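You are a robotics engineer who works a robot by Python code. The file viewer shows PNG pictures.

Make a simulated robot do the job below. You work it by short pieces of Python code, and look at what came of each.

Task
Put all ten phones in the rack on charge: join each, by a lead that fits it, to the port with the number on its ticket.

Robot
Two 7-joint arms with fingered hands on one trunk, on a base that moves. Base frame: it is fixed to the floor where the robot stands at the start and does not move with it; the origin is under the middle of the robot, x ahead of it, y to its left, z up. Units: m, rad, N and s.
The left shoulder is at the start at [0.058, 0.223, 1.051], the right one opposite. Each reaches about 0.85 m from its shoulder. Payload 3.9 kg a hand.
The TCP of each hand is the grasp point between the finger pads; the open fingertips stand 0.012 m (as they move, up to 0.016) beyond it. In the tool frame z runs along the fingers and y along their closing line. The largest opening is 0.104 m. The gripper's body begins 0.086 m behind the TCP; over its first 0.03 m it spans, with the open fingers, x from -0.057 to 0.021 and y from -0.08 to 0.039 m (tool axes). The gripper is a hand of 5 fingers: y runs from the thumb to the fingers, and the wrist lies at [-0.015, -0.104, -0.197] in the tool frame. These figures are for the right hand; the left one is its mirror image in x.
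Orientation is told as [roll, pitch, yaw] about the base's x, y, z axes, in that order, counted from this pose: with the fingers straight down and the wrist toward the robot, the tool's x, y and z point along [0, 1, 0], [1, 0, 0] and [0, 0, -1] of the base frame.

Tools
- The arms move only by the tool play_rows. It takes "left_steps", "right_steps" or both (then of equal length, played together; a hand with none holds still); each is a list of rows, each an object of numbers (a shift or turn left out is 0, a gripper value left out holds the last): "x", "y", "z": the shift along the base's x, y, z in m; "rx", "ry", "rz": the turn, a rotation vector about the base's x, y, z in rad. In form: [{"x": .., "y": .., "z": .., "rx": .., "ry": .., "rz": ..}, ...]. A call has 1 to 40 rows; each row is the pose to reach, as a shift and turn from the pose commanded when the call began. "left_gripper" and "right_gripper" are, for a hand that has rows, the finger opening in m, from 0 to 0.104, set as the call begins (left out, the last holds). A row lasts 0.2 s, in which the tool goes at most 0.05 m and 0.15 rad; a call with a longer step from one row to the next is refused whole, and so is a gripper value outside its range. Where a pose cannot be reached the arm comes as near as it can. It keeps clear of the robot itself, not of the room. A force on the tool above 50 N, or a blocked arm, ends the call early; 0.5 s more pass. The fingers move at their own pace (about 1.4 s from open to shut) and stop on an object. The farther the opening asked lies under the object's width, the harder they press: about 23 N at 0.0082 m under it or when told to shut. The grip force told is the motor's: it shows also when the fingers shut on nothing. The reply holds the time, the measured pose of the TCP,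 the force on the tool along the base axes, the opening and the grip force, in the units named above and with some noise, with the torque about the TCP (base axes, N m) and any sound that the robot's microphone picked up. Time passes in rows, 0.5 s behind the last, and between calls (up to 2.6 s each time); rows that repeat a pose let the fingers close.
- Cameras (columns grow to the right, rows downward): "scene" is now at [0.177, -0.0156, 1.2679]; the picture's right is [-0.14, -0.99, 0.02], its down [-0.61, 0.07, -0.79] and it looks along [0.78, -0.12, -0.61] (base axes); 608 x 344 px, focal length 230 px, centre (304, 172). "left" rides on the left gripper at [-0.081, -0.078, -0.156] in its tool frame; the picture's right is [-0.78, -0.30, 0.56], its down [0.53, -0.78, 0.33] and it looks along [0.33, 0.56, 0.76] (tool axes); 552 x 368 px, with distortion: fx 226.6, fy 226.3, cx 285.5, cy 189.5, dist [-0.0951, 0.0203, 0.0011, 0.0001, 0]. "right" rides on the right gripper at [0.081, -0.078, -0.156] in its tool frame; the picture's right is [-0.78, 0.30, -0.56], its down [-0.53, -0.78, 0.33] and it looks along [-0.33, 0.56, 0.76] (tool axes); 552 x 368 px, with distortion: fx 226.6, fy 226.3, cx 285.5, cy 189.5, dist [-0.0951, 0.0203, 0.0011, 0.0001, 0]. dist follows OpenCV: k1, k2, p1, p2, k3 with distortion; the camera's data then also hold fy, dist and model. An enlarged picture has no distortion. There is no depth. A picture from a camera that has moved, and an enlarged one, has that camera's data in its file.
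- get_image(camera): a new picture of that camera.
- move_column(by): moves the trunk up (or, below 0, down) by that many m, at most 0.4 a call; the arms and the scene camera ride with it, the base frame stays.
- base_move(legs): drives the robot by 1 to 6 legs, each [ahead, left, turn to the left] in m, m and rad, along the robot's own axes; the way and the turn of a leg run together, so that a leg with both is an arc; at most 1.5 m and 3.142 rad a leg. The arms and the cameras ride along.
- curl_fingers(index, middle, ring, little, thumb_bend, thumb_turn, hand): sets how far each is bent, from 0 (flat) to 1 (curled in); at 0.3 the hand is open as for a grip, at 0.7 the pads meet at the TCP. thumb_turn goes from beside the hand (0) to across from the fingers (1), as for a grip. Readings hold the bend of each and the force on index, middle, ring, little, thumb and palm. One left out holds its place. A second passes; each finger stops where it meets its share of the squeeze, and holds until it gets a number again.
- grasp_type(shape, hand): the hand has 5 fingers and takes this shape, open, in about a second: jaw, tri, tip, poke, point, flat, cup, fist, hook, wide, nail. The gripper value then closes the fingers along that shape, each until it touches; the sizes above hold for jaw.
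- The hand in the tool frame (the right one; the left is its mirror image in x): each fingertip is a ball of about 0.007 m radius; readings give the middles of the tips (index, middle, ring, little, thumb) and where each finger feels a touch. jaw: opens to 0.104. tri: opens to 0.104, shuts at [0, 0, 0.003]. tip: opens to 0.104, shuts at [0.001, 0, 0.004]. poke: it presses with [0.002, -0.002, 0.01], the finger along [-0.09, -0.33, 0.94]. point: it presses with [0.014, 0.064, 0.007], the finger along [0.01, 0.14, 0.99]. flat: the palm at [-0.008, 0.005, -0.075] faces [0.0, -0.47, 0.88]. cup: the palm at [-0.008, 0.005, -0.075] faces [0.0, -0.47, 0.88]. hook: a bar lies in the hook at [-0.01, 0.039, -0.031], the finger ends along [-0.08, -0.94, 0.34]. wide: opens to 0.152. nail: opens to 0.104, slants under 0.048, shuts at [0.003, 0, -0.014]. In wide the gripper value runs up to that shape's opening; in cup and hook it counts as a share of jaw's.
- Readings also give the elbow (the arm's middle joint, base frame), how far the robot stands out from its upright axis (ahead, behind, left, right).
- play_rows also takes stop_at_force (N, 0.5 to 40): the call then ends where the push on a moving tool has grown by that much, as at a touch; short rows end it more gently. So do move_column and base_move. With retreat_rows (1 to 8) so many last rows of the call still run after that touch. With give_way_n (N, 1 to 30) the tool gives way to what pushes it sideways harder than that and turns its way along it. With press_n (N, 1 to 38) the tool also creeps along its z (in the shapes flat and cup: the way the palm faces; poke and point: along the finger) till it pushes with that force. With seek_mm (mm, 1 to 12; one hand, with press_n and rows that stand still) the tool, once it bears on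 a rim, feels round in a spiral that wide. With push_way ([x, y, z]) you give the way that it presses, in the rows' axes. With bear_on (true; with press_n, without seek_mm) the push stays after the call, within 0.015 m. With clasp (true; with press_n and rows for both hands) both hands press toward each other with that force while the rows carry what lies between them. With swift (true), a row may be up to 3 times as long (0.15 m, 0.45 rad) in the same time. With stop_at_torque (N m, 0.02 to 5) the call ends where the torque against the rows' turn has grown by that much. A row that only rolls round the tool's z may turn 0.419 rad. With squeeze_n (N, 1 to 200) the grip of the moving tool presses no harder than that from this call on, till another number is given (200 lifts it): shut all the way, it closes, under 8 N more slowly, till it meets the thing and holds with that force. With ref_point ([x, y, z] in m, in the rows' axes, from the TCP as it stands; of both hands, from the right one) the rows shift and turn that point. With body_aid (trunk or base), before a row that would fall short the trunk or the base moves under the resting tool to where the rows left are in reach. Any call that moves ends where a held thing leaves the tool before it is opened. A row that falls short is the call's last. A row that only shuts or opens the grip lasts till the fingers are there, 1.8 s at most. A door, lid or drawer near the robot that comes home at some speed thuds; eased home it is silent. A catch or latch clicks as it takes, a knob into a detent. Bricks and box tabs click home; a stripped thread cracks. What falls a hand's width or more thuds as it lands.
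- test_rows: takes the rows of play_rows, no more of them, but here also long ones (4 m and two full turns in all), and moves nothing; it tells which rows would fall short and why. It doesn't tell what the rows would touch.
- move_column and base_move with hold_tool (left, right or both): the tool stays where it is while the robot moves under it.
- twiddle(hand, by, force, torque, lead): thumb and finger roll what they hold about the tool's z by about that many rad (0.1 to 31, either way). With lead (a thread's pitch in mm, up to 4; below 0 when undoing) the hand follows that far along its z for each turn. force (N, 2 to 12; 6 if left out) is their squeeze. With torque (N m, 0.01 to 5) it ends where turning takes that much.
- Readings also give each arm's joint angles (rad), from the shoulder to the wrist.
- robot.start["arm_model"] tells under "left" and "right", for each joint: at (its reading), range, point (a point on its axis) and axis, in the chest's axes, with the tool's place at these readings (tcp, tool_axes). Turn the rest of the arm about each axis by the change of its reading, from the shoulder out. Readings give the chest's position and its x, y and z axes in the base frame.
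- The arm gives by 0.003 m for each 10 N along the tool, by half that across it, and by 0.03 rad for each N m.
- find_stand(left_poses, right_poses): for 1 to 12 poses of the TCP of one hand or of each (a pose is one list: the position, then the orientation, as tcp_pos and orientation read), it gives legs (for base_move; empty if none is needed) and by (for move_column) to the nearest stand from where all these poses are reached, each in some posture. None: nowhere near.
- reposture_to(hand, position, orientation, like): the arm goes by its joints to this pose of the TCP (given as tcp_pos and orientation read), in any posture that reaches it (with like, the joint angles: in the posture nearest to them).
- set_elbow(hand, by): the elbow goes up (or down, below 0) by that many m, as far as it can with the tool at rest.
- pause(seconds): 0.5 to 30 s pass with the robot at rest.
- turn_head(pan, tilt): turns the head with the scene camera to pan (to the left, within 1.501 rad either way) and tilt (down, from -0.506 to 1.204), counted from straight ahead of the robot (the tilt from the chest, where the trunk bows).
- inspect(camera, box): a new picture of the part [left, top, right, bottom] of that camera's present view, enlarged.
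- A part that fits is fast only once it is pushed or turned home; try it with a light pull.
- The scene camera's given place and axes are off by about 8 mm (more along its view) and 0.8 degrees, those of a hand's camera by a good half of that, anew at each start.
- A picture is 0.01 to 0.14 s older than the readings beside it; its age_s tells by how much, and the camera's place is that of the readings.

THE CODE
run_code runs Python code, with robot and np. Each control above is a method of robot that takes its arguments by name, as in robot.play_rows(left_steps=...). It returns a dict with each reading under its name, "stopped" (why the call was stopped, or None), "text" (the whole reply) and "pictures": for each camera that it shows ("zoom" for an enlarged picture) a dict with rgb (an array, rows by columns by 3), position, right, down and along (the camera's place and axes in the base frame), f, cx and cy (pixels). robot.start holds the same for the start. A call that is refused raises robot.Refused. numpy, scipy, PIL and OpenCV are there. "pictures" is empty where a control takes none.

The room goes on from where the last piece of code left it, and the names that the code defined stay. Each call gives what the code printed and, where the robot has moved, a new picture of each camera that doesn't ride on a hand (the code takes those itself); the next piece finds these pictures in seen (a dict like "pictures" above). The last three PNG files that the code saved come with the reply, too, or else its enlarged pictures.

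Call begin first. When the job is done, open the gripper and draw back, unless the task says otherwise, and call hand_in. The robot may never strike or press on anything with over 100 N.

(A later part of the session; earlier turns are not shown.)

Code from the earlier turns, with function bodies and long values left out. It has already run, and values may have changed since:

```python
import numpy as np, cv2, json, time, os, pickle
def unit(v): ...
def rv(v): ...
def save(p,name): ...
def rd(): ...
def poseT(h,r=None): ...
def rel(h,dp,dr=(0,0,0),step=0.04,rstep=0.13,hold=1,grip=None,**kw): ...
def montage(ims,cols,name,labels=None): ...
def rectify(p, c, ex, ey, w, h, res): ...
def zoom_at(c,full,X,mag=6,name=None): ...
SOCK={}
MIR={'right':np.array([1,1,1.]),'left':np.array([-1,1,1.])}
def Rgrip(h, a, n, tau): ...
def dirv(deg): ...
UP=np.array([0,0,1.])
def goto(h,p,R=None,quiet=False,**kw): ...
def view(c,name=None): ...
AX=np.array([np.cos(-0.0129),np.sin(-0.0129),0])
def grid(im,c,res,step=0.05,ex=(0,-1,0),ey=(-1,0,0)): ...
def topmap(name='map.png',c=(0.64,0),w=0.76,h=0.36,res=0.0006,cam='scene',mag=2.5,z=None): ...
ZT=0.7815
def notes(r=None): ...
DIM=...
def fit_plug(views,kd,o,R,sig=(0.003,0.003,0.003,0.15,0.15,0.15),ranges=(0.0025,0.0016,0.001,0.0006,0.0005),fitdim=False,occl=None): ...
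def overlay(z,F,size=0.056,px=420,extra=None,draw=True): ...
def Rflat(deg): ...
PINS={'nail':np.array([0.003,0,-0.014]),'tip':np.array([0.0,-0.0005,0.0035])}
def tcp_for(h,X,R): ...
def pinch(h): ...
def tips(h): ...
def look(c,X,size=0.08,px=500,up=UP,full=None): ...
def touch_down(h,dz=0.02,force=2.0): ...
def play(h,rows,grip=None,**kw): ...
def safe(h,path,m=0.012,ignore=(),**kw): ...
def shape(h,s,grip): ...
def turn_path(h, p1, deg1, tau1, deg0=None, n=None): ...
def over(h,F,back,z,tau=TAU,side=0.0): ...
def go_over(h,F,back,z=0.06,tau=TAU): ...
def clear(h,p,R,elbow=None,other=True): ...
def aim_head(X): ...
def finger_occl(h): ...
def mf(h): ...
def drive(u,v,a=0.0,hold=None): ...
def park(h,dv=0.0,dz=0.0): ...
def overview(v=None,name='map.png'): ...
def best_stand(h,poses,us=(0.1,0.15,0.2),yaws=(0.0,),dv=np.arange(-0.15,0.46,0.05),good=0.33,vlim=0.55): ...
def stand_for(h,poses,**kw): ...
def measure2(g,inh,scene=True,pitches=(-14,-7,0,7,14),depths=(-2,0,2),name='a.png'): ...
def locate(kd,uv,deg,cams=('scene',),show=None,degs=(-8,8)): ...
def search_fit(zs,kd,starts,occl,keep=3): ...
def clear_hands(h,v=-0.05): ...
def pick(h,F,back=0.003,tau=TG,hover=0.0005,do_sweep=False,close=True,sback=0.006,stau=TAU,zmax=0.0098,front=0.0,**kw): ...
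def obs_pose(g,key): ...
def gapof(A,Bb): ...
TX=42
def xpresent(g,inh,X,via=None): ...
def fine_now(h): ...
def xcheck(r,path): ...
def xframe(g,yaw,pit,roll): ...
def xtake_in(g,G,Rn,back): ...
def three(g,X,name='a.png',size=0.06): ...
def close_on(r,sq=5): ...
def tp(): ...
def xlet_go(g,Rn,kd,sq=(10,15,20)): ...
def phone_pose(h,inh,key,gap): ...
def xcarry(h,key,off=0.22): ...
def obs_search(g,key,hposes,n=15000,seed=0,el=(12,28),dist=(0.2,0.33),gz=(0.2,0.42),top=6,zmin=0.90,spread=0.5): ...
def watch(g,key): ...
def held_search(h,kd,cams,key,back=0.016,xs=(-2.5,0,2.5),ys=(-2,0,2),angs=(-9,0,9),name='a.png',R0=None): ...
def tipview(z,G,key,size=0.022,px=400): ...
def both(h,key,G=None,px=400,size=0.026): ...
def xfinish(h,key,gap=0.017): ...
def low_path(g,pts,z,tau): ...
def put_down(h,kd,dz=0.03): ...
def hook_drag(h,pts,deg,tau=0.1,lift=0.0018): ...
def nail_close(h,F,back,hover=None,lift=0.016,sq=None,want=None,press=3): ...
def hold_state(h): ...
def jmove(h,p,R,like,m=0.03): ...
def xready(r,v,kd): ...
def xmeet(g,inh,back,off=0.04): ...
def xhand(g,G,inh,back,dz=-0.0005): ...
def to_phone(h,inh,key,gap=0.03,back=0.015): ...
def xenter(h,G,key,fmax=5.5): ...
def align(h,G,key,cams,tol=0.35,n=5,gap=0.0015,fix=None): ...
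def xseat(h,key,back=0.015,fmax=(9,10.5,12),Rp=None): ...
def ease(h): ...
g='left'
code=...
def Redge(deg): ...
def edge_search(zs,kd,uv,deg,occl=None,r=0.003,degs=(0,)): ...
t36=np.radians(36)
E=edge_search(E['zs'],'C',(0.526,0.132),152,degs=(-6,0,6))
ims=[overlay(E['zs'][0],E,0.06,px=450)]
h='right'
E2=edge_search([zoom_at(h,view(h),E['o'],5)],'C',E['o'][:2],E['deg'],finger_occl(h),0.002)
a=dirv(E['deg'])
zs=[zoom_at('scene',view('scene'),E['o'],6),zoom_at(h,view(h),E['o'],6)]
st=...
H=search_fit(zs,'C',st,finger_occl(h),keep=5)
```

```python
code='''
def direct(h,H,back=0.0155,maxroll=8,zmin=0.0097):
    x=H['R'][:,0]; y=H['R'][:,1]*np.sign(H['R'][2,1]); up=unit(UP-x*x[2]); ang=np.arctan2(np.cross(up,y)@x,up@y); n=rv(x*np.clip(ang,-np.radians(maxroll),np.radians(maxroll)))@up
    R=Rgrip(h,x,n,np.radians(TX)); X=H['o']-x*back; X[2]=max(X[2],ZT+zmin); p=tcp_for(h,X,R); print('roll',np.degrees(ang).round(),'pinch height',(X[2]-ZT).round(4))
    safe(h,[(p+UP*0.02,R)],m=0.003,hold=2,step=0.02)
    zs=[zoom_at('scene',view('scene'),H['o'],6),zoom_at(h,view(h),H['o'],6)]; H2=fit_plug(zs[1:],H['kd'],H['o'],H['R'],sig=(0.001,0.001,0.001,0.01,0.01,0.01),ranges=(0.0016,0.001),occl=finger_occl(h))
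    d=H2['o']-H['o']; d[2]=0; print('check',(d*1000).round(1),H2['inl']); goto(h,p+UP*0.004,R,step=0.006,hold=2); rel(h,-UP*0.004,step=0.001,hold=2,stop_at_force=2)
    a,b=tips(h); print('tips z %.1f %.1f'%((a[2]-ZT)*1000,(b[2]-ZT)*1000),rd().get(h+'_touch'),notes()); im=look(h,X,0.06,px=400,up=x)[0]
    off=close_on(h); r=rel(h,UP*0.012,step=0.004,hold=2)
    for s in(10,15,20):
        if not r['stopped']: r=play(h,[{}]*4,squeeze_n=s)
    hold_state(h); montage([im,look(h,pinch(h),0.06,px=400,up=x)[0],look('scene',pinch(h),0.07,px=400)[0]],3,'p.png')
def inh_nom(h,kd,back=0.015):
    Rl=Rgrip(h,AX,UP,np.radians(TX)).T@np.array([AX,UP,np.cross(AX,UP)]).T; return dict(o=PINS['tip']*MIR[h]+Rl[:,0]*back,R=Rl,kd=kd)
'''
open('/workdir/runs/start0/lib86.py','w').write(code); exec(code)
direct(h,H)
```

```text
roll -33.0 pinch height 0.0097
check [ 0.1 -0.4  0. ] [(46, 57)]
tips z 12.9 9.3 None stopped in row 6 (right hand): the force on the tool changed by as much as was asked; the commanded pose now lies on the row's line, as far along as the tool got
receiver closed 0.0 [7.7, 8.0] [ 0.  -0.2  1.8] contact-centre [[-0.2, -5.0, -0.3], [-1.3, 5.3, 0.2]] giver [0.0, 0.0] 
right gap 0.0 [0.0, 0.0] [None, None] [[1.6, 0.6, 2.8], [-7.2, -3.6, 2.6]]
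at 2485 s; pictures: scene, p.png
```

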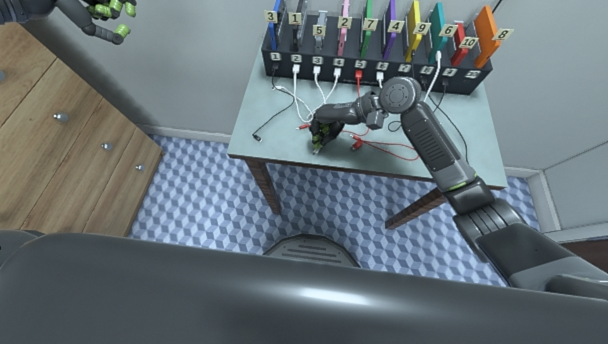

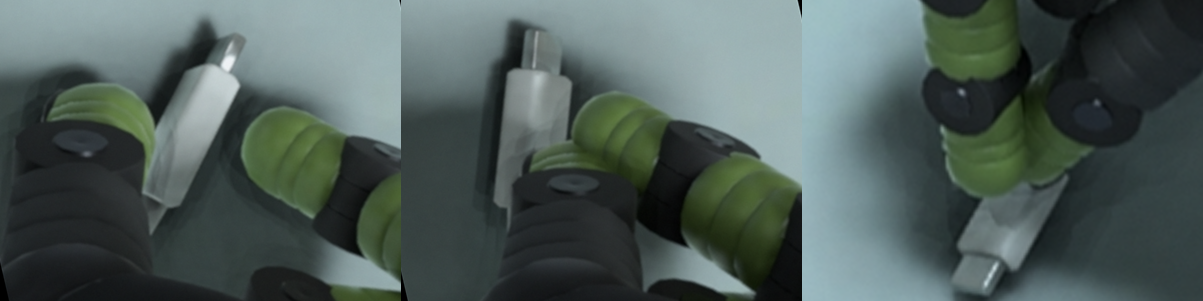

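```python
rel(h,UP*0.05,step=0.015,hold=0); shape(h,'tip',0.014); park(h,0.15,0.05); aim_head([0.54,0.14,0.8])
topmap('map.png',c=(0.62,0.13),w=0.4,h=0.28,res=0.00045)
F=locate('C',(0.524,0.133),154,show='a.png',degs=(-12,0,12))
```

```text
C [0.5283 0.1289 0.7847] 156.9 [(79, 88)]
at 2493 s; pictures: scene, map.png, a.png
```

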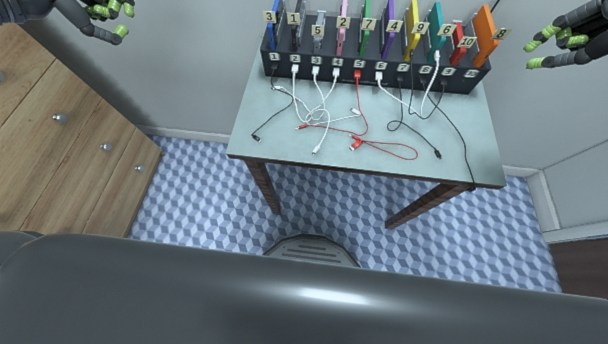

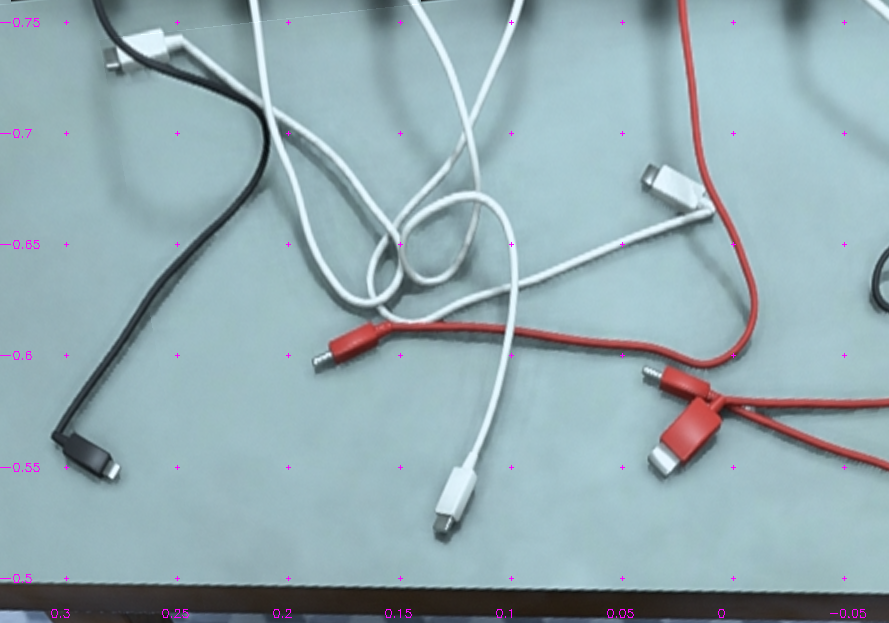

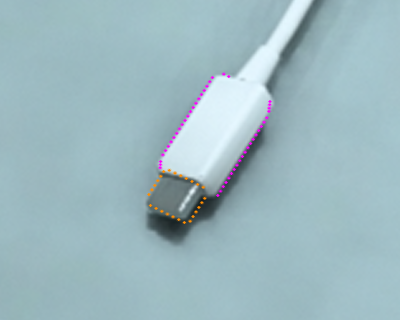

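```python
hook_drag('right',[(0.647,0.173),(0.628,0.203),(0.555,0.228)],105); park('right',0.15,0.05)
topmap('map.png',c=(0.63,0.15),w=0.42,h=0.3,res=0.00045);
```

```text
down at [0.647 0.174 0.789] tips z 7.1 9.0
[0.555 0.228 0.791] [0.3, 0.4, 0.6, 1.4, 3.2, 1.3, 0.4, 0.7, 0.7]
at 2517 s; pictures: scene, map.png
```

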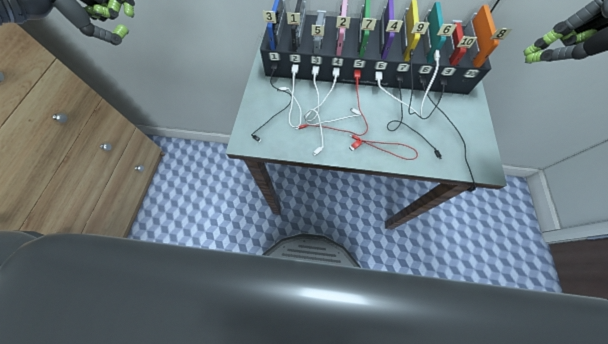

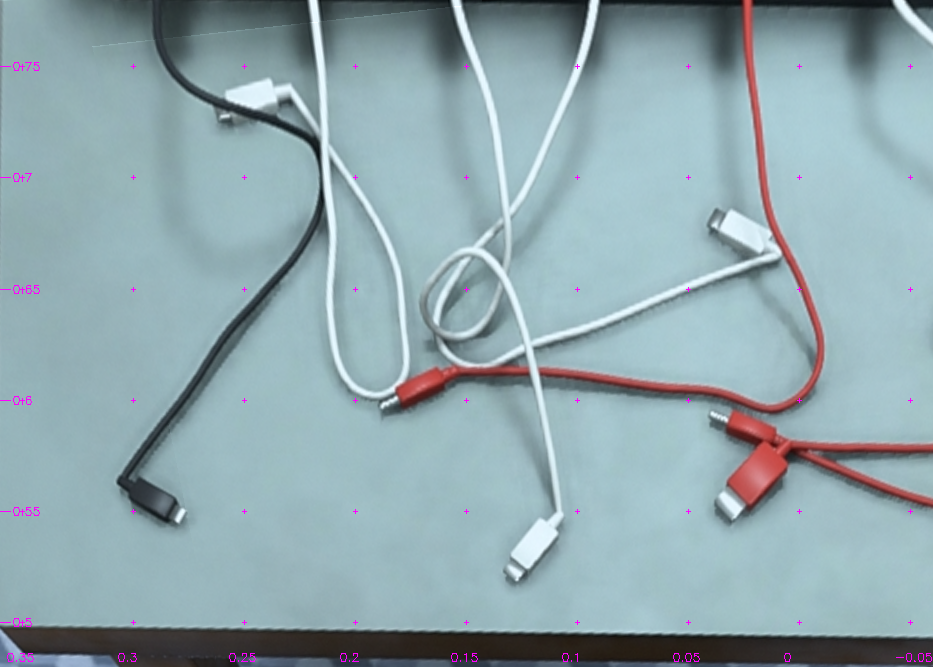

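```python
code='''
def hook_drag(h,pts,deg,tau=0.1,press=2,back=0.012):
    shape(h,'tip',0.0); R=Rgrip(h,dirv(deg),UP,tau); p=tcp_for(h,np.r_[pts[0],ZT+0.022],R)
    safe(h,turn_path(h,p+UP*0.07,deg,tau)+[(p,R)],hold=2,m=0.004); touch_down(h,0.02); a,b=tips(h); print('down at',pinch(h).round(3),'tips z %.1f %.1f'%((a[2]-ZT)*1000,(b[2]-ZT)*1000))
    last=np.array(pts[0]); log=[]
    for q in pts[1:]:
        d=np.array(q)-last; n=int(np.ceil(np.linalg.norm(d)/0.025)); last=np.array(q)
        for i in range(n):
            r=rel(h,np.r_[d/n,0],step=0.006,hold=2,press_n=press,push_way=[0,0,-1]); f=mf(h); log.append(f.round(1).tolist())
            if r['stopped'] or np.linalg.norm(f[:2])>5: break
        else: continue
        break
    print(pinch(h).round(3),log,notes()); rel(h,np.r_[-unit(np.array(pts[-1])-pts[-2])*back,0.003],step=0.006,hold=0); rel(h,UP*0.08,step=0.02,hold=0)
'''
open('/workdir/runs/start0/lib87.py','w').write(code); exec(code)
hook_drag('right',[(0.632,0.195),(0.60,0.215),(0.545,0.225)],95,back=0.02); park('right',0.15,0.05)
topmap('map.png',c=(0.63,0.15),w=0.42,h=0.3,res=0.00045);
```

```text
follow right err [-3.5  2.   0.8] [-0.001 -0.005 -0.003] 
down at [0.633 0.193 0.789] tips z 7.3 7.9
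[0.586 0.216 0.789] [[1.1, -0.5, 2.6], [4.1, -0.7, 2.1], [7.2, -0.7, 2.4]]
at 2538 s; pictures: scene, map.png
```

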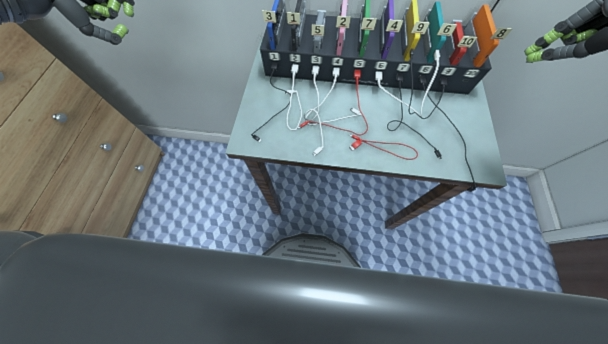

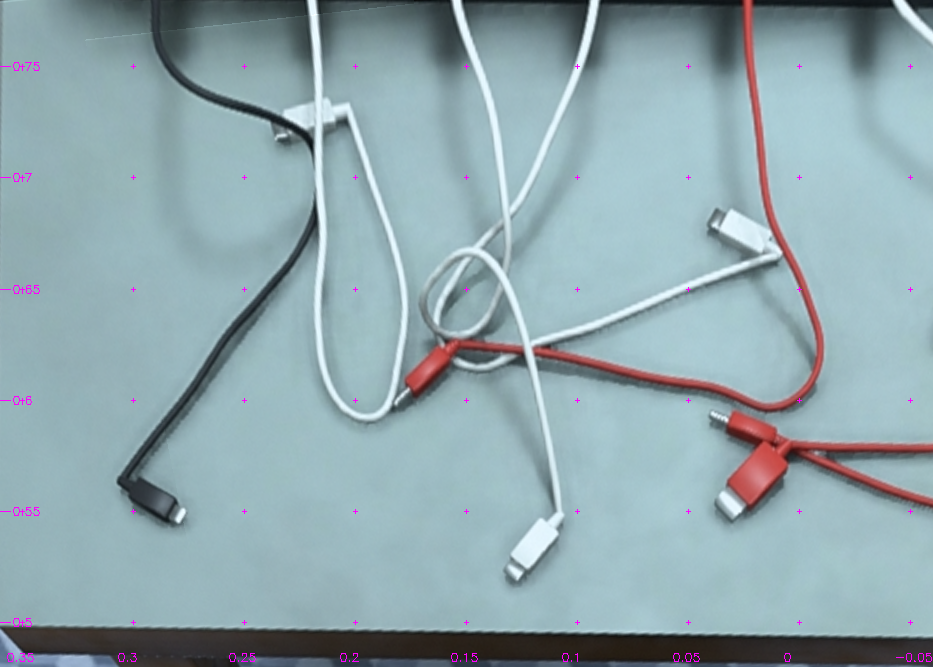

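```python
code='''
def cord_drag(h,pts,deg,tau=0.35,gap=0.009,sq=6):
    shape(h,'tip',gap); R=Rgrip(h,dirv(deg),UP,tau); p=tcp_for(h,np.r_[pts[0],ZT+0.022],R)
    safe(h,turn_path(h,p+[-0.02,0,0.07],deg,tau)+[(p,R)],hold=2,m=0.004); touch_down(h,0.02); a,b=tips(h); print('down at',pinch(h).round(3),'tips z %.1f %.1f'%((a[2]-ZT)*1000,(b[2]-ZT)*1000))
    ims=[look(h,pinch(h),0.08,px=400,up=dirv(deg))[0]]
    rel(h,UP*0.0004,hold=0); play(h,[{}]*6,grip=0.0,squeeze_n=sq); hold_state(h); ims.append(look(h,pinch(h),0.08,px=400,up=dirv(deg))[0])
    last=np.array(pts[0]); log=[]; dz=0
    for q in pts[1:]:
        d=np.array(q)-last; n=int(np.ceil(np.linalg.norm(d)/0.015)); last=np.array(q)
        for i in range(n):
            r=rel(h,np.r_[d/n,dz],step=0.006,hold=2); f=mf(h); dz=0.0003*np.clip(f[2]-1.2,-1.5,3); log.append(f.round(1).tolist())
            if r['stopped'] or np.linalg.norm(f[:2])>3.5: break
        else: continue
        break
    print(pinch(h).round(3),log,notes()); ims.append(look(h,pinch(h),0.12,px=400,up=dirv(deg))[0]); play(h,[{}]*4,grip=0.014); rel(h,UP*0.08,step=0.02,hold=0); montage(ims,3,'p.png')
'''
open('/workdir/runs/start0/lib88.py','w').write(code); exec(code)
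h='right'; shape(h,'tip',0.009); Fc=dict(o=np.array([0.693,0.19,ZT]),deg=20); tau=np.radians(22)
print({k:(round(v[0],3),v[1]) for k,v in clear(h,*over(h,Fc,0,0.008,tau),other=False).items() if v[0]<0.04})
stand_for(h,[over(h,Fc,0,0.01,tau),over(h,dict(o=np.array([0.54,0.2,ZT]),deg=20),0,0.01,tau)])
aim_head([0.68,0.2,0.8]); save(topmap(None,c=(0.69,0.2),w=0.2,h=0.2,res=0.0003),'a.png'); save(look('scene',SOCK['p2']-AX*0.01,0.15,600)[0],'b.png')
```

```text
{'table': (0.0, 0)}
stand [0.1   0.494 0.   ] margin 0.37
Traceback (most recent call last):
  File "code243", line 20, in <module>
    stand_for(h,[over(h,Fc,0,0.01,tau),over(h,dict(o=np.array([0.54,0.2,ZT]),deg=20),0,0.01,tau)])
    ~~~~~~~~~^^^^^^^^^^^^^^^^^^^^^^^^^^^^^^^^^^^^^^^^^^^^^^^^^^^^^^^^^^^^^^^^^^^^^^^^^^^^^^^^^^^^^
Unsafe: stands out [0.505, 0.392, 0.612, 0.607]
at 2546 s; pictures: scene
```

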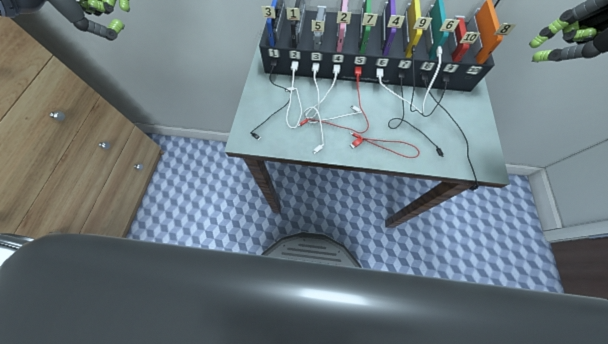

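```python
aim_head([0.68,0.2,0.8]); save(topmap(None,c=(0.69,0.2),w=0.2,h=0.2,res=0.0003),'a.png'); save(look('scene',SOCK['p2']-AX*0.01,0.15,600)[0],'b.png')
h='left'; shape(h,'tip',0.009); Fc=dict(o=np.array([0.693,0.19,ZT]),deg=0)
print({k:(round(v[0],3),v[1]) for k,v in clear(h,*over(h,Fc,0,0.008,tau),other=False).items() if v[0]<0.04})
print(best_stand(h,[over(h,Fc,0,0.01,tau),over(h,dict(o=np.array([0.54,0.2,ZT]),deg=0),0,0.01,tau)],us=(0.05,0.1,0.15)))
```

```text
{'table': (0.0, 0)}
(array([ 0.05 , -0.205,  0.   ]), 0.38)
at 2551 s; pictures: scene, a.png, b.png
```

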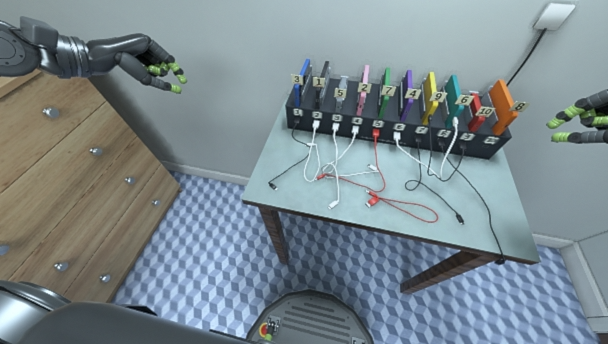

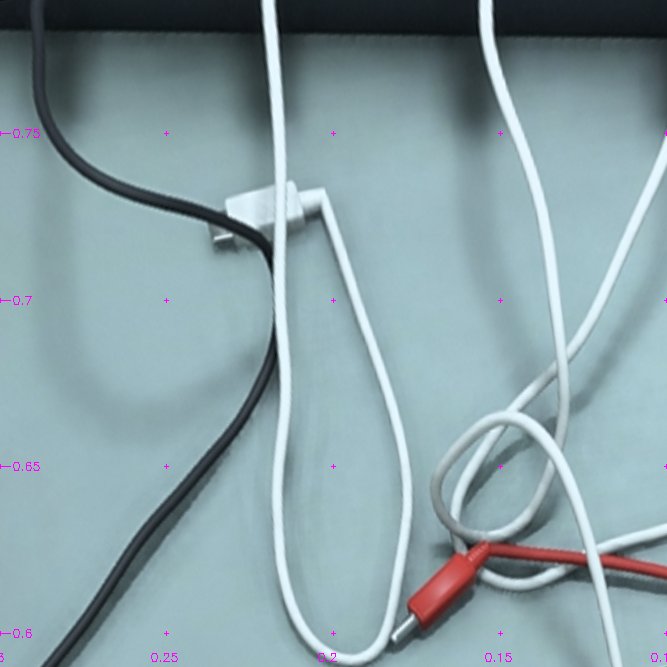

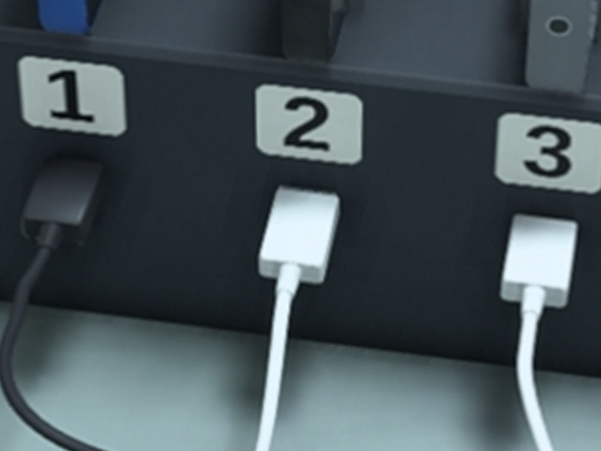

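```python
drive(0.06,-0.18)
cord_drag(h,[(0.695,0.1905),(0.64,0.195),(0.535,0.205)],0,tau=np.radians(18)); park(h,0.2,0.05); drive(0.15,0.1); park(h,0.2,0.05); aim_head([0.63,0.15,0.8])
topmap('map.png',c=(0.63,0.15),w=0.42,h=0.3,res=0.00045);
```

```text
base [ 0.0634 -0.1829 -0.0075] 
down at [0.696 0.19  0.789] tips z 7.4 8.3
left gap 0.0 [0.1, 0.0] [None, None] [[-1.6, 3.8, 4.6], [0.8, -5.0, 3.3]]
[0.536 0.203 0.789] [[-0.1, -0.2, -0.1], [0.0, -0.4, 0.7], [-0.2, 0.2, 0.2], [-0.1, 0.1, 0.2], [-0.1, -0.4, 1.8], [-0.3, -0.2, 1.8], [-0.0, -0.3, -0.1], [0.4, -0.7, 1.4], [1.3, 0.1, 2.4], [0.2, 0.4, 1.2], [-0.0, -0.3, 0.4], [0.2, -0.4, 0.9]] 
base [0.1468 0.1038 0.0095]
at 2590 s; pictures: scene, p.png, map.png
```

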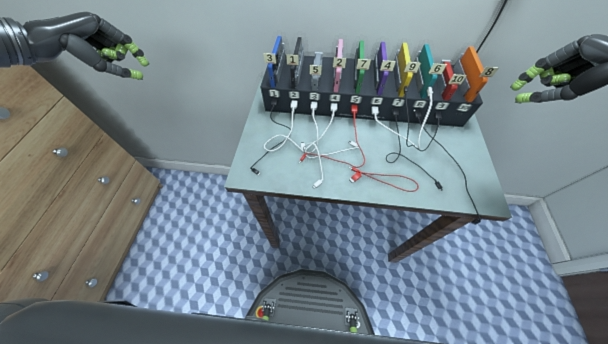

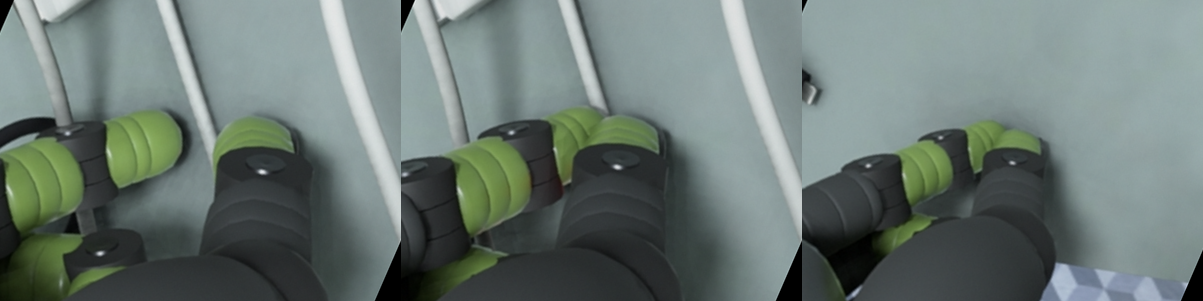

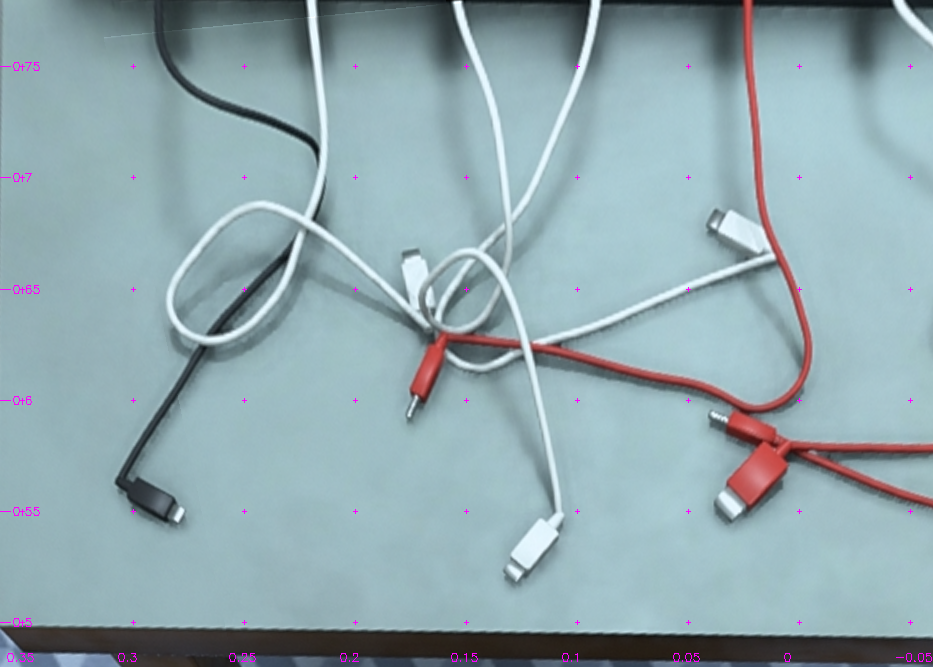

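```python
h='right'; shape(h,'tip',0.016); Fc=dict(o=np.array([0.657,0.203,ZT]),deg=55); tau=0.05
stand_for(h,[over(h,Fc,0,0.01,tau),over(h,dict(o=np.array([0.54,0.22,ZT]),deg=75),0,0.02,tau)],vlim=0.4)
aim_head([0.65,0.2,0.8]); zs=zoom_at('scene',view('scene'),[0.655,0.2,ZT+0.01],5)
go_over(h,Fc,0,0.075,tau); zh=zoom_at(h,view(h),[0.655,0.2,ZT+0.01],3); print(zs['position'],zh['position']); ims=[]
for z in(0.004,0.012,0.02):
    c=np.array([0.655,0.2,ZT+z]); a=rectify(zs,c,[0,-1,0],[-1,0,0],0.11,0.11,0.00025); b=rectify(zh,c,[0,-1,0],[-1,0,0],0.11,0.11,0.00025)
    m=np.dstack([a.mean(2),b.mean(2),b.mean(2)]).astype(np.uint8); ims.append(grid(m,c,0.00025,0.02))
montage(ims,3,'a.png');
```

```text
stand [0.15  0.161 0.   ] margin 0.41
base [0.1492 0.1631 0.0005] 
[0.2526 0.1732 1.3174] [0.6332 0.3094 1.0181]
at 2597 s; pictures: scene, a.png
```

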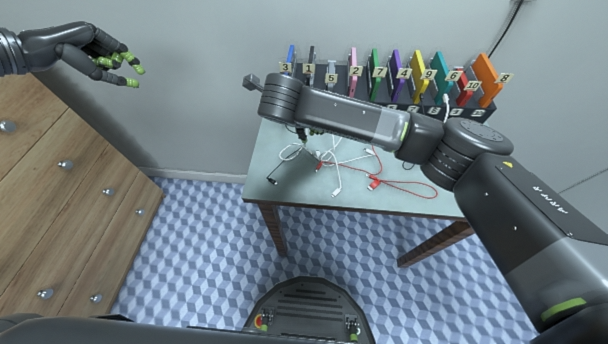

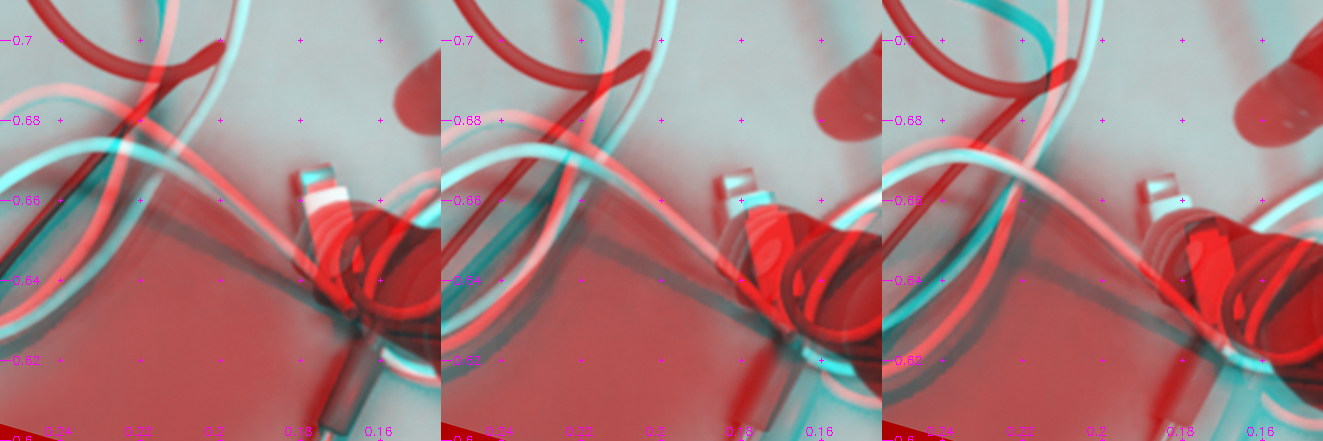

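```python
Fc=dict(o=np.array([0.655,0.2015,ZT]),deg=52); goto(h,*over(h,Fc,0,0.03,tau),step=0.02,hold=1); goto(h,*over(h,Fc,0,0.0155,tau),step=0.005,hold=2)
ims=[look(h,pinch(h),0.09,px=400,up=dirv(52))[0]]; play(h,[{}]*6,grip=0.0,squeeze_n=10); hold_state(h); ims.append(look(h,pinch(h),0.09,px=400,up=dirv(52))[0])
rel(h,[-0.005,0.025,0.01],step=0.008,hold=0); rel(h,[-0.01,0.01,0.035],step=0.008,hold=3); hold_state(h); print(mf(h).round(1),notes())
ims.append(look('scene',pinch(h)-[0.02,0.03,0.03],0.16,px=400)[0]); montage(ims,3,'p.png');
```

```text
right gap 0.0002 [0.0, 0.1] [None, None] [[1.9, 4.7, 3.5], [0.1, -5.2, 3.7]]
right gap 0.0002 [0.0, 0.1] [None, None] [[1.9, 4.7, 3.5], [0.1, -5.2, 3.7]]
[-0.3 -0.4  0.1]
at 2604 s; pictures: scene, p.png
```

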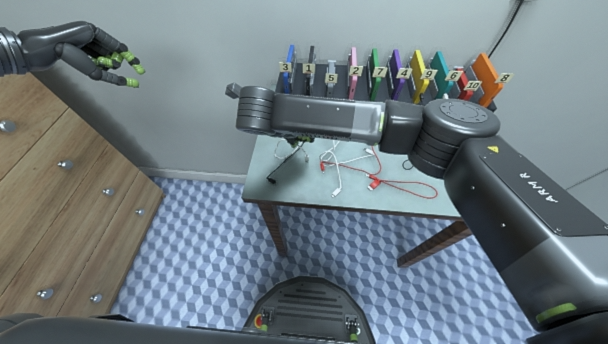

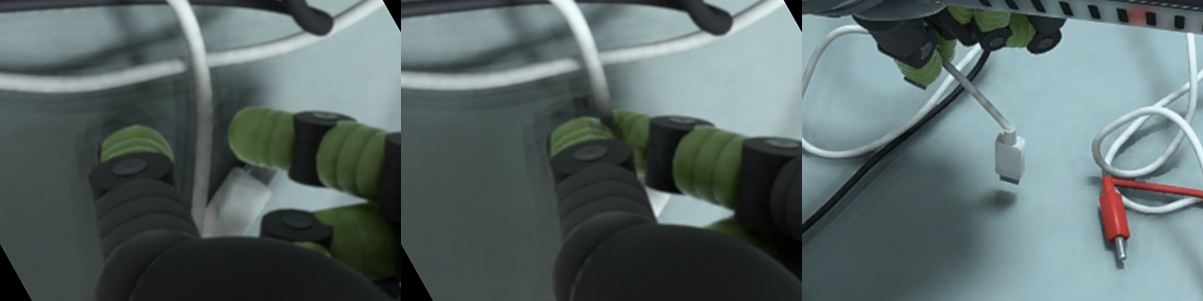

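```python
c=pinch(h); print(c); rel(h,[0.556-c[0],0.24-c[1],0],step=0.01,hold=4); X=pinch(h)
ims=[look('scene',X-[0.02,0.03,0.04],0.16,px=400)[0]]
rel(h,[0.002,0,-0.014],step=0.005,hold=0); rel(h,[0.028,0,-0.034],step=0.005,hold=2); ims.append(look('scene',X-[0.0,0.03,0.05],0.16,px=400)[0]); print(pinch(h),mf(h).round(1))
play(h,[{}]*5,grip=0.014); rel(h,UP*0.07,step=0.015,hold=0); park(h,0.15,0.05); montage(ims,2,'p.png'); aim_head([0.63,0.15,0.8])
topmap('map.png',c=(0.63,0.15),w=0.42,h=0.3,res=0.00045);
```

```text
[0.6397 0.236  0.8425]
[0.5873 0.2407 0.7935] [-0.2  0.1  0.1]
at 2621 s; pictures: scene, p.png, map.png
```

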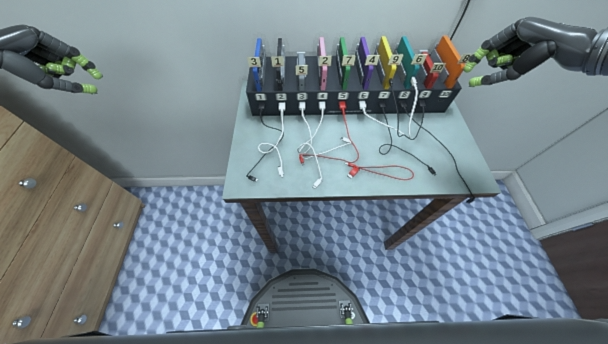

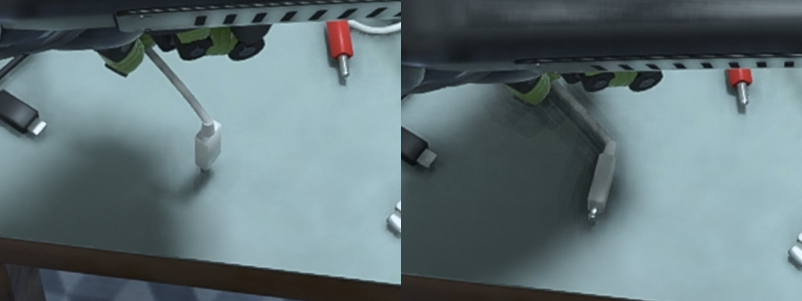

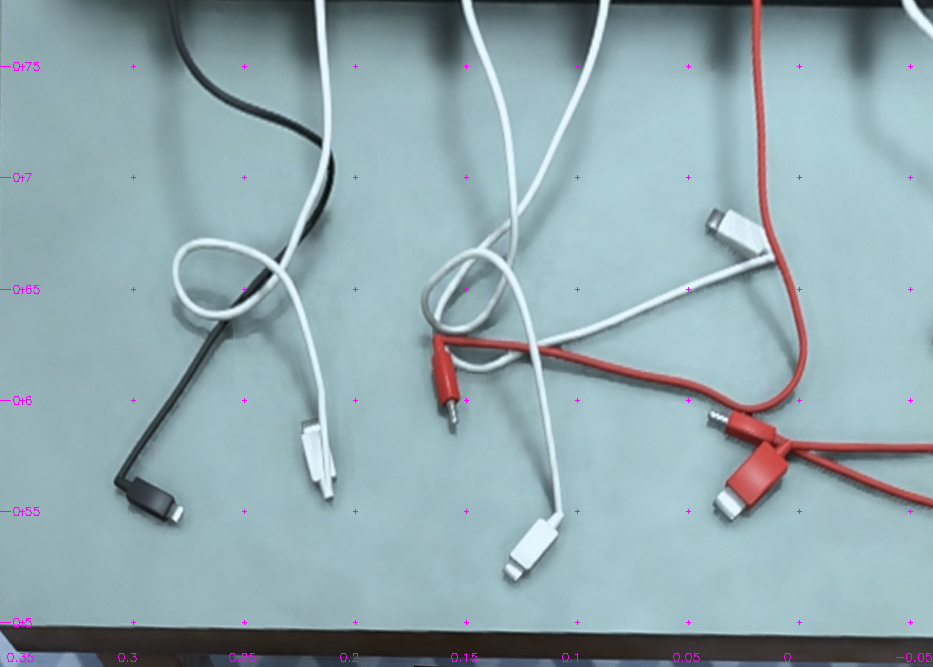

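```python
g='right'; r='left'; key='s1'; tau=np.radians(0)
F=locate('C',(0.526,0.125),150,show='a.png',degs=(-10,0,10))
drive(0.15,0.21); stand_for(g,[over(g,F,0.004,0.01,tau)],vlim=0.4)
F,inh=pick(g,F,back=0.004,tau=tau,hover=None)
```

```text
C [0.5241 0.1272 0.7847] 145.0 [(62, 87)]
base [ 0.1496  0.2091 -0.0025] 
stand [ 0.15   0.209 -0.003] margin 0.36
refit 140.1 [(82, 85)] moved [ 1.2 -0.6 -0. ] 
line up [0.3 0.1 0. ] [(65, 70)] 139.7
nails down, tips z 6.0 7.2 None
closed 0.0083 [7.8, 4.9] [[3.1, 7.3, -8.5], [1.8, -6.6, -12.6]] [0.3 0.4 3.2]
lifted 7 0.0073 [5.8, 5.8] [[2.2, 3.9, -10.1], [2.6, -7.3, -10.7]] [[3.5, 8.7, -13.5], [3.4, -13.0, -14.8]]
at 2638 s; pictures: scene, a.png, p.png
```

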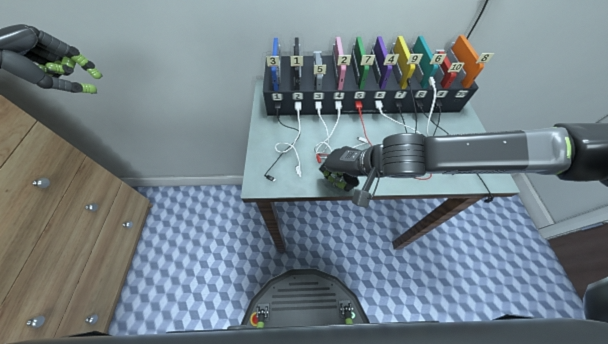

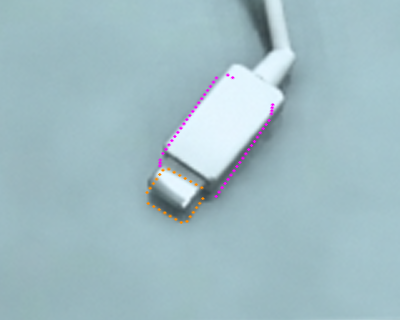

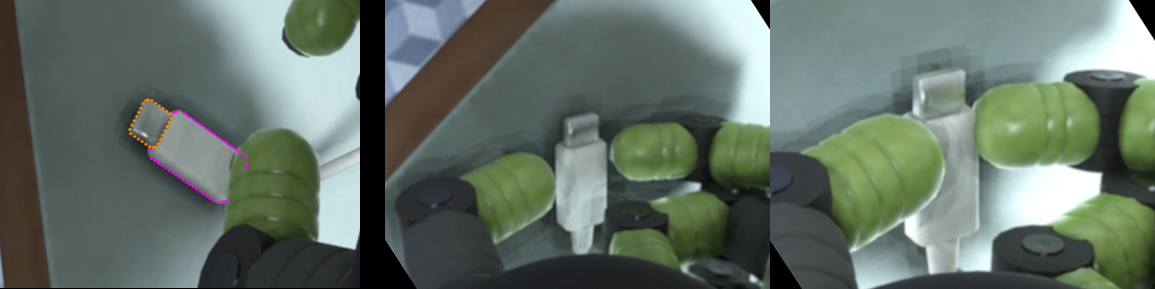

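```python
s=open('/workdir/runs/start0/lib81.py').read().replace("P['o']+[-0.025,sg(r)*0.17,0.045],Rside(r,30,36)","P['o']+[-0.02,sg(r)*0.14,0.04],Rside(r,20,36)"); open('/workdir/runs/start0/lib81.py','w').write(s); exec(s)
code='''
def xoffer(g,inh,X,back=0.0152):
    aim_head(X); xpresent(g,inh,X); hold_state(g); xmeet(g,inh,back); G=measure2(g,inh,pitches=(-12,0,12),depths=(-2,0,2)); hold_state(g); return G
'''
open('/workdir/runs/start0/lib89.py','w').write(code); exec(code)
G=xoffer(g,inh,[0.645,0.215,0.935])
```

```text
right gap 0.0064 [5.8, 5.9] [[-0.9, 4.0, -9.6], [1.5, -7.9, -12.0]] [[3.0, 8.8, -13.6], [1.8, -13.0, -15.2]]
hands [(0.0612, 14, 10), (0.0246, 14, 9)] [0.522, 1.131, -0.658, 2.234, 1.004, -0.541, 3.004]
  fix right [-0.5 -1.9 -0.3  0.7 -0.1 -0.3] n 5 worst 0.04
  fix left [ 1.1  0.5  0.5  2.  -0.4  0.1] n 3 worst 0.08
plug shift [-1.1  1.5 -0.4] [1.4 6.3 0.1] [(37, 55), (26, 32), (24, 25)] giver pinch [-3.6 -1.3  6.3]
right gap 0.0067 [6.0, 6.0] [[0.2, 4.6, -8.7], [0.8, -8.0, -12.2]] [[4.0, 8.9, -14.5], [2.1, -12.9, -14.9]]
at 2654 s; pictures: scene, a.png
```

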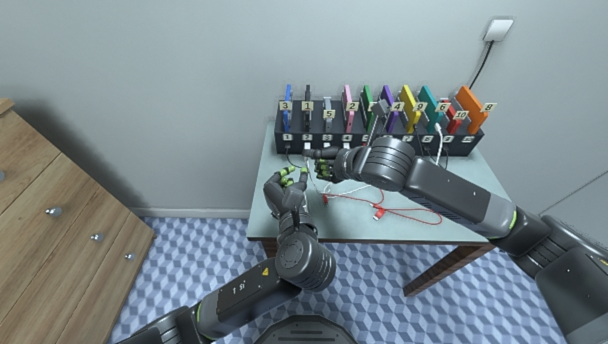

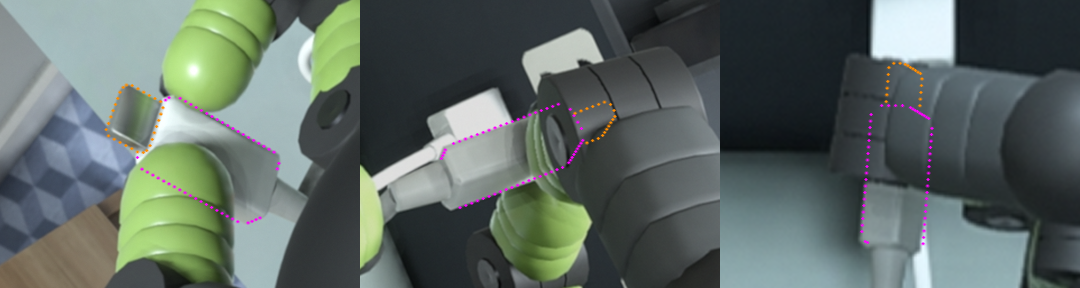

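```python
inh2=xhand(g,G,inh,0.0155); h=r; inh=inh_nom(h,'C',0.0155)
p0,R0_=poseT(h); safe(h,[(p0+[0,0.05,0],R0_)],step=0.02,hold=0)
G=to_phone(h,inh,key,back=0.0155)
```

```text
hands [(0.0156, 10, 9), (0.0037, 9, 9)]
in place [0.3 0.6 0.1] [5.8, 5.7] None 
receiver closed 0.0038 [4.6, 4.5] [-0.1  0.1 -0.1] contact-centre [[0.7, -4.8, -0.5], [-0.6, 6.0, 0.2]] giver [5.4, 5.6] 
held 0.0027 [18.1, 18.1] contact-centre [[1.0, -3.6, 0.2], [-0.4, 4.2, 1.1]] [[-1.6, 7.4, 4.4], [0.8, -7.8, 1.8]] 
base [0.1476 0.0532 0.0025] 
[0.712, 0.197, -0.545, 1.799, -0.449, -1.93, 2.011] [ 0.6  0.  -0.2]
left gap 0.0024 [17.6, 17.6] [[-1.9, 3.3, 4.4], [-1.3, -2.2, 3.3]] [[-1.6, 7.4, 4.4], [-1.3, -7.7, 1.6]]
search [(50, 57), (53, 60)] pinch in plug [-16.6  -1.1   0.9]
  tip-socket mm (in,left,up) [-26.3  -1.7  -0.2] rot deg (roll,pitch,yaw) [ 1.1  1.3 -5.2]
at 2685 s; pictures: scene, b.png, a.png
```

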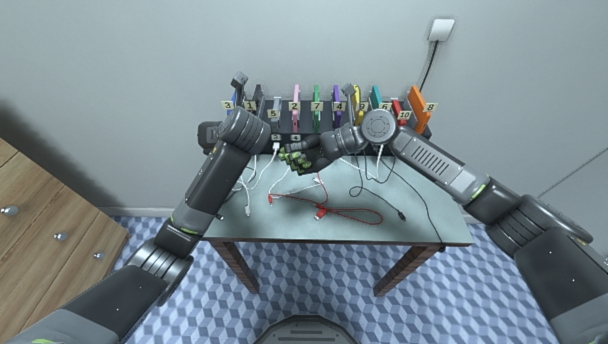

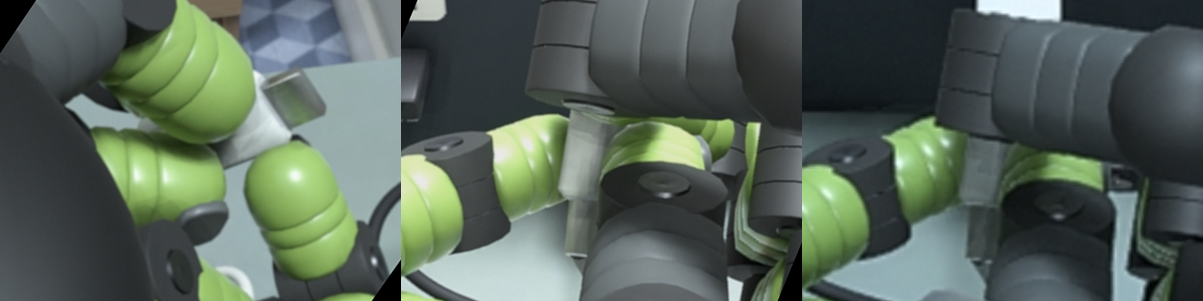

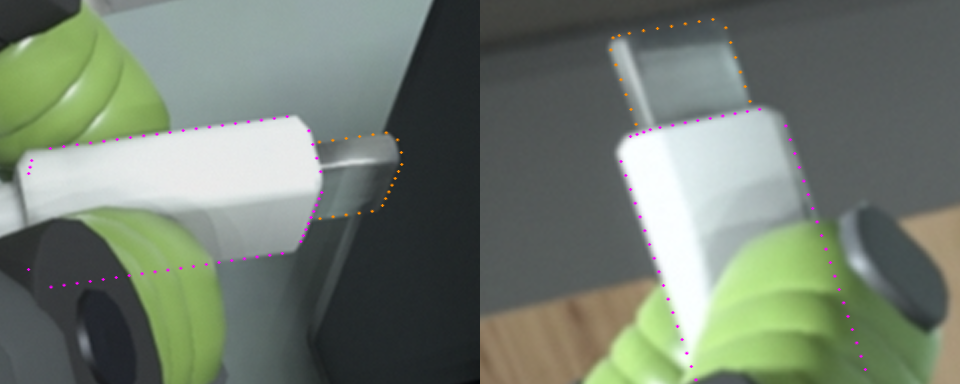

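```python
G,res=xenter(h,G,key); snap=res[1] or (not res[2] and xseat(h,key)); print(snap)
```

```text
seated room {'rack': (0.026, 0), 'phones': (0.001, 0), 'tickets': (0.009, 0), 'other': (0.027, 12)} q [ 0.81  0.12 -0.54  1.57 -0.49 -1.87  2.11] 0.0
  fix left [-0.3 -0.2 -0.3 -0.1 -0.7 -0.2] n 4 worst 0.04
  fix right [ 0.7 -1.6  0.   0.1  0.6  0.1] n 5 worst 0.05
plug shift [-0.1  0.3  0.2] [-0.3  0.5 -0.6] [(52, 57), (55, 59)] pinch in plug [-16.5  -1.6   0.6]
  tip-socket mm (in,left,up) [-8.33  0.07  0.29] rot deg (roll,pitch,yaw) [-0.2  0.7  0.4]
  align [-2.92 -0.25  0.25] [-0.4 -0.3 -0.1] [(50, 57), (52, 60)]
  align [-2.    0.28 -0.01] [-0.5  0.   0.3] [(51, 58), (51, 57)]
  align [-2.15 -0.14 -0.14] [-0.6 -0.1  0.3] [(52, 58), (54, 59)]
push  0.5:[-0.5, 0.3, -0.1]  1.5:[-1.3, 0.2, -0.1]  2.5:[-1.9, 0.0, 0.2]  3.5:[-3.4, -0.1, 0.3]  4.5:[-4.6, 0.1, -0.2]  5.5:[-5.5, 0.9, 0.0]
  fix left [ 0.5 -1.2  0.9 -0.4  0.6  0.8] n 3 worst 0.04
  fix right [ 0.7 -1.6 -0.2  0.8  0.5  0.1] n 4 worst 0.04
  tip-socket mm (in,left,up) [ 3.12 -0.26 -0.01] rot deg (roll,pitch,yaw) [ 0.9 -1.2 -3.3]
  fit [(38, 38), (39, 40)]
push  1.0:[-5.6, 0.2, -0.2]  2.0:[-6.8, 0.2, 0.1]  3.0:[-7.9, 0.0, -0.3]  4.0:[-6.2, -0.1, 0.2] heard: snap
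True
at 2700 s; pictures: scene, a.png, b.png
```

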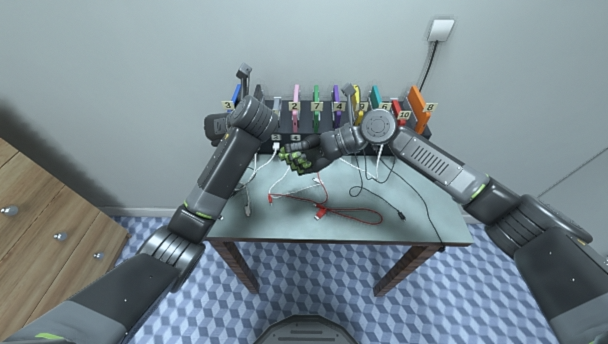

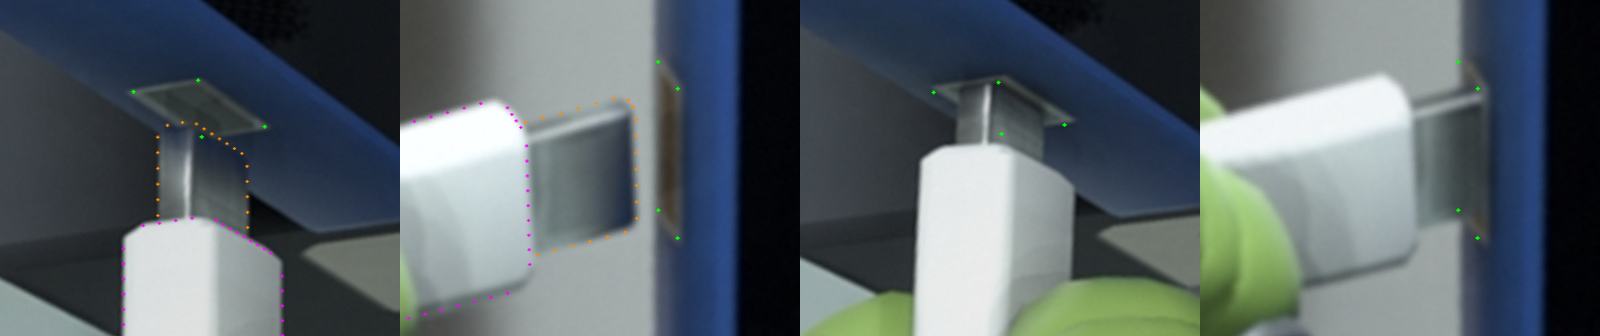

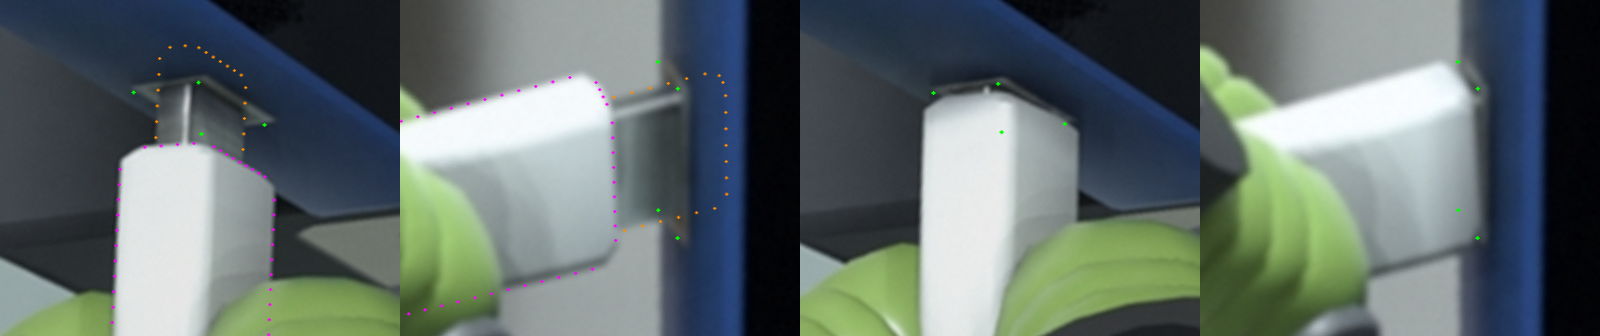

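```python
code='''
def home(h,f=7.5):
    log=[]
    for i in range(3):
        if -mf(h)@AX>f: break
        rel(h,AX*0.0008,hold=3); log.append(round(float(mf(h)@AX),1))
    print('home',log)
'''
open('/workdir/runs/start0/lib90.py','w').write(code); exec(code)
home(h); ease(h); xfinish(h,key); clear_hands(h,v=0.05); overview();
```

```text
home [-6.6, -8.3]
eased [-8.3  0.5 -0. ]
pushed 8.6 pull [-5.4 -3.5 -1.5 -0.4  1.1  1.2  0.4 -1. ] 
[-0.2 -0.1 -0.4] 
base [ 0.1547  0.054  -0.0035]
at 2729 s; pictures: scene, a.png, map.png
```

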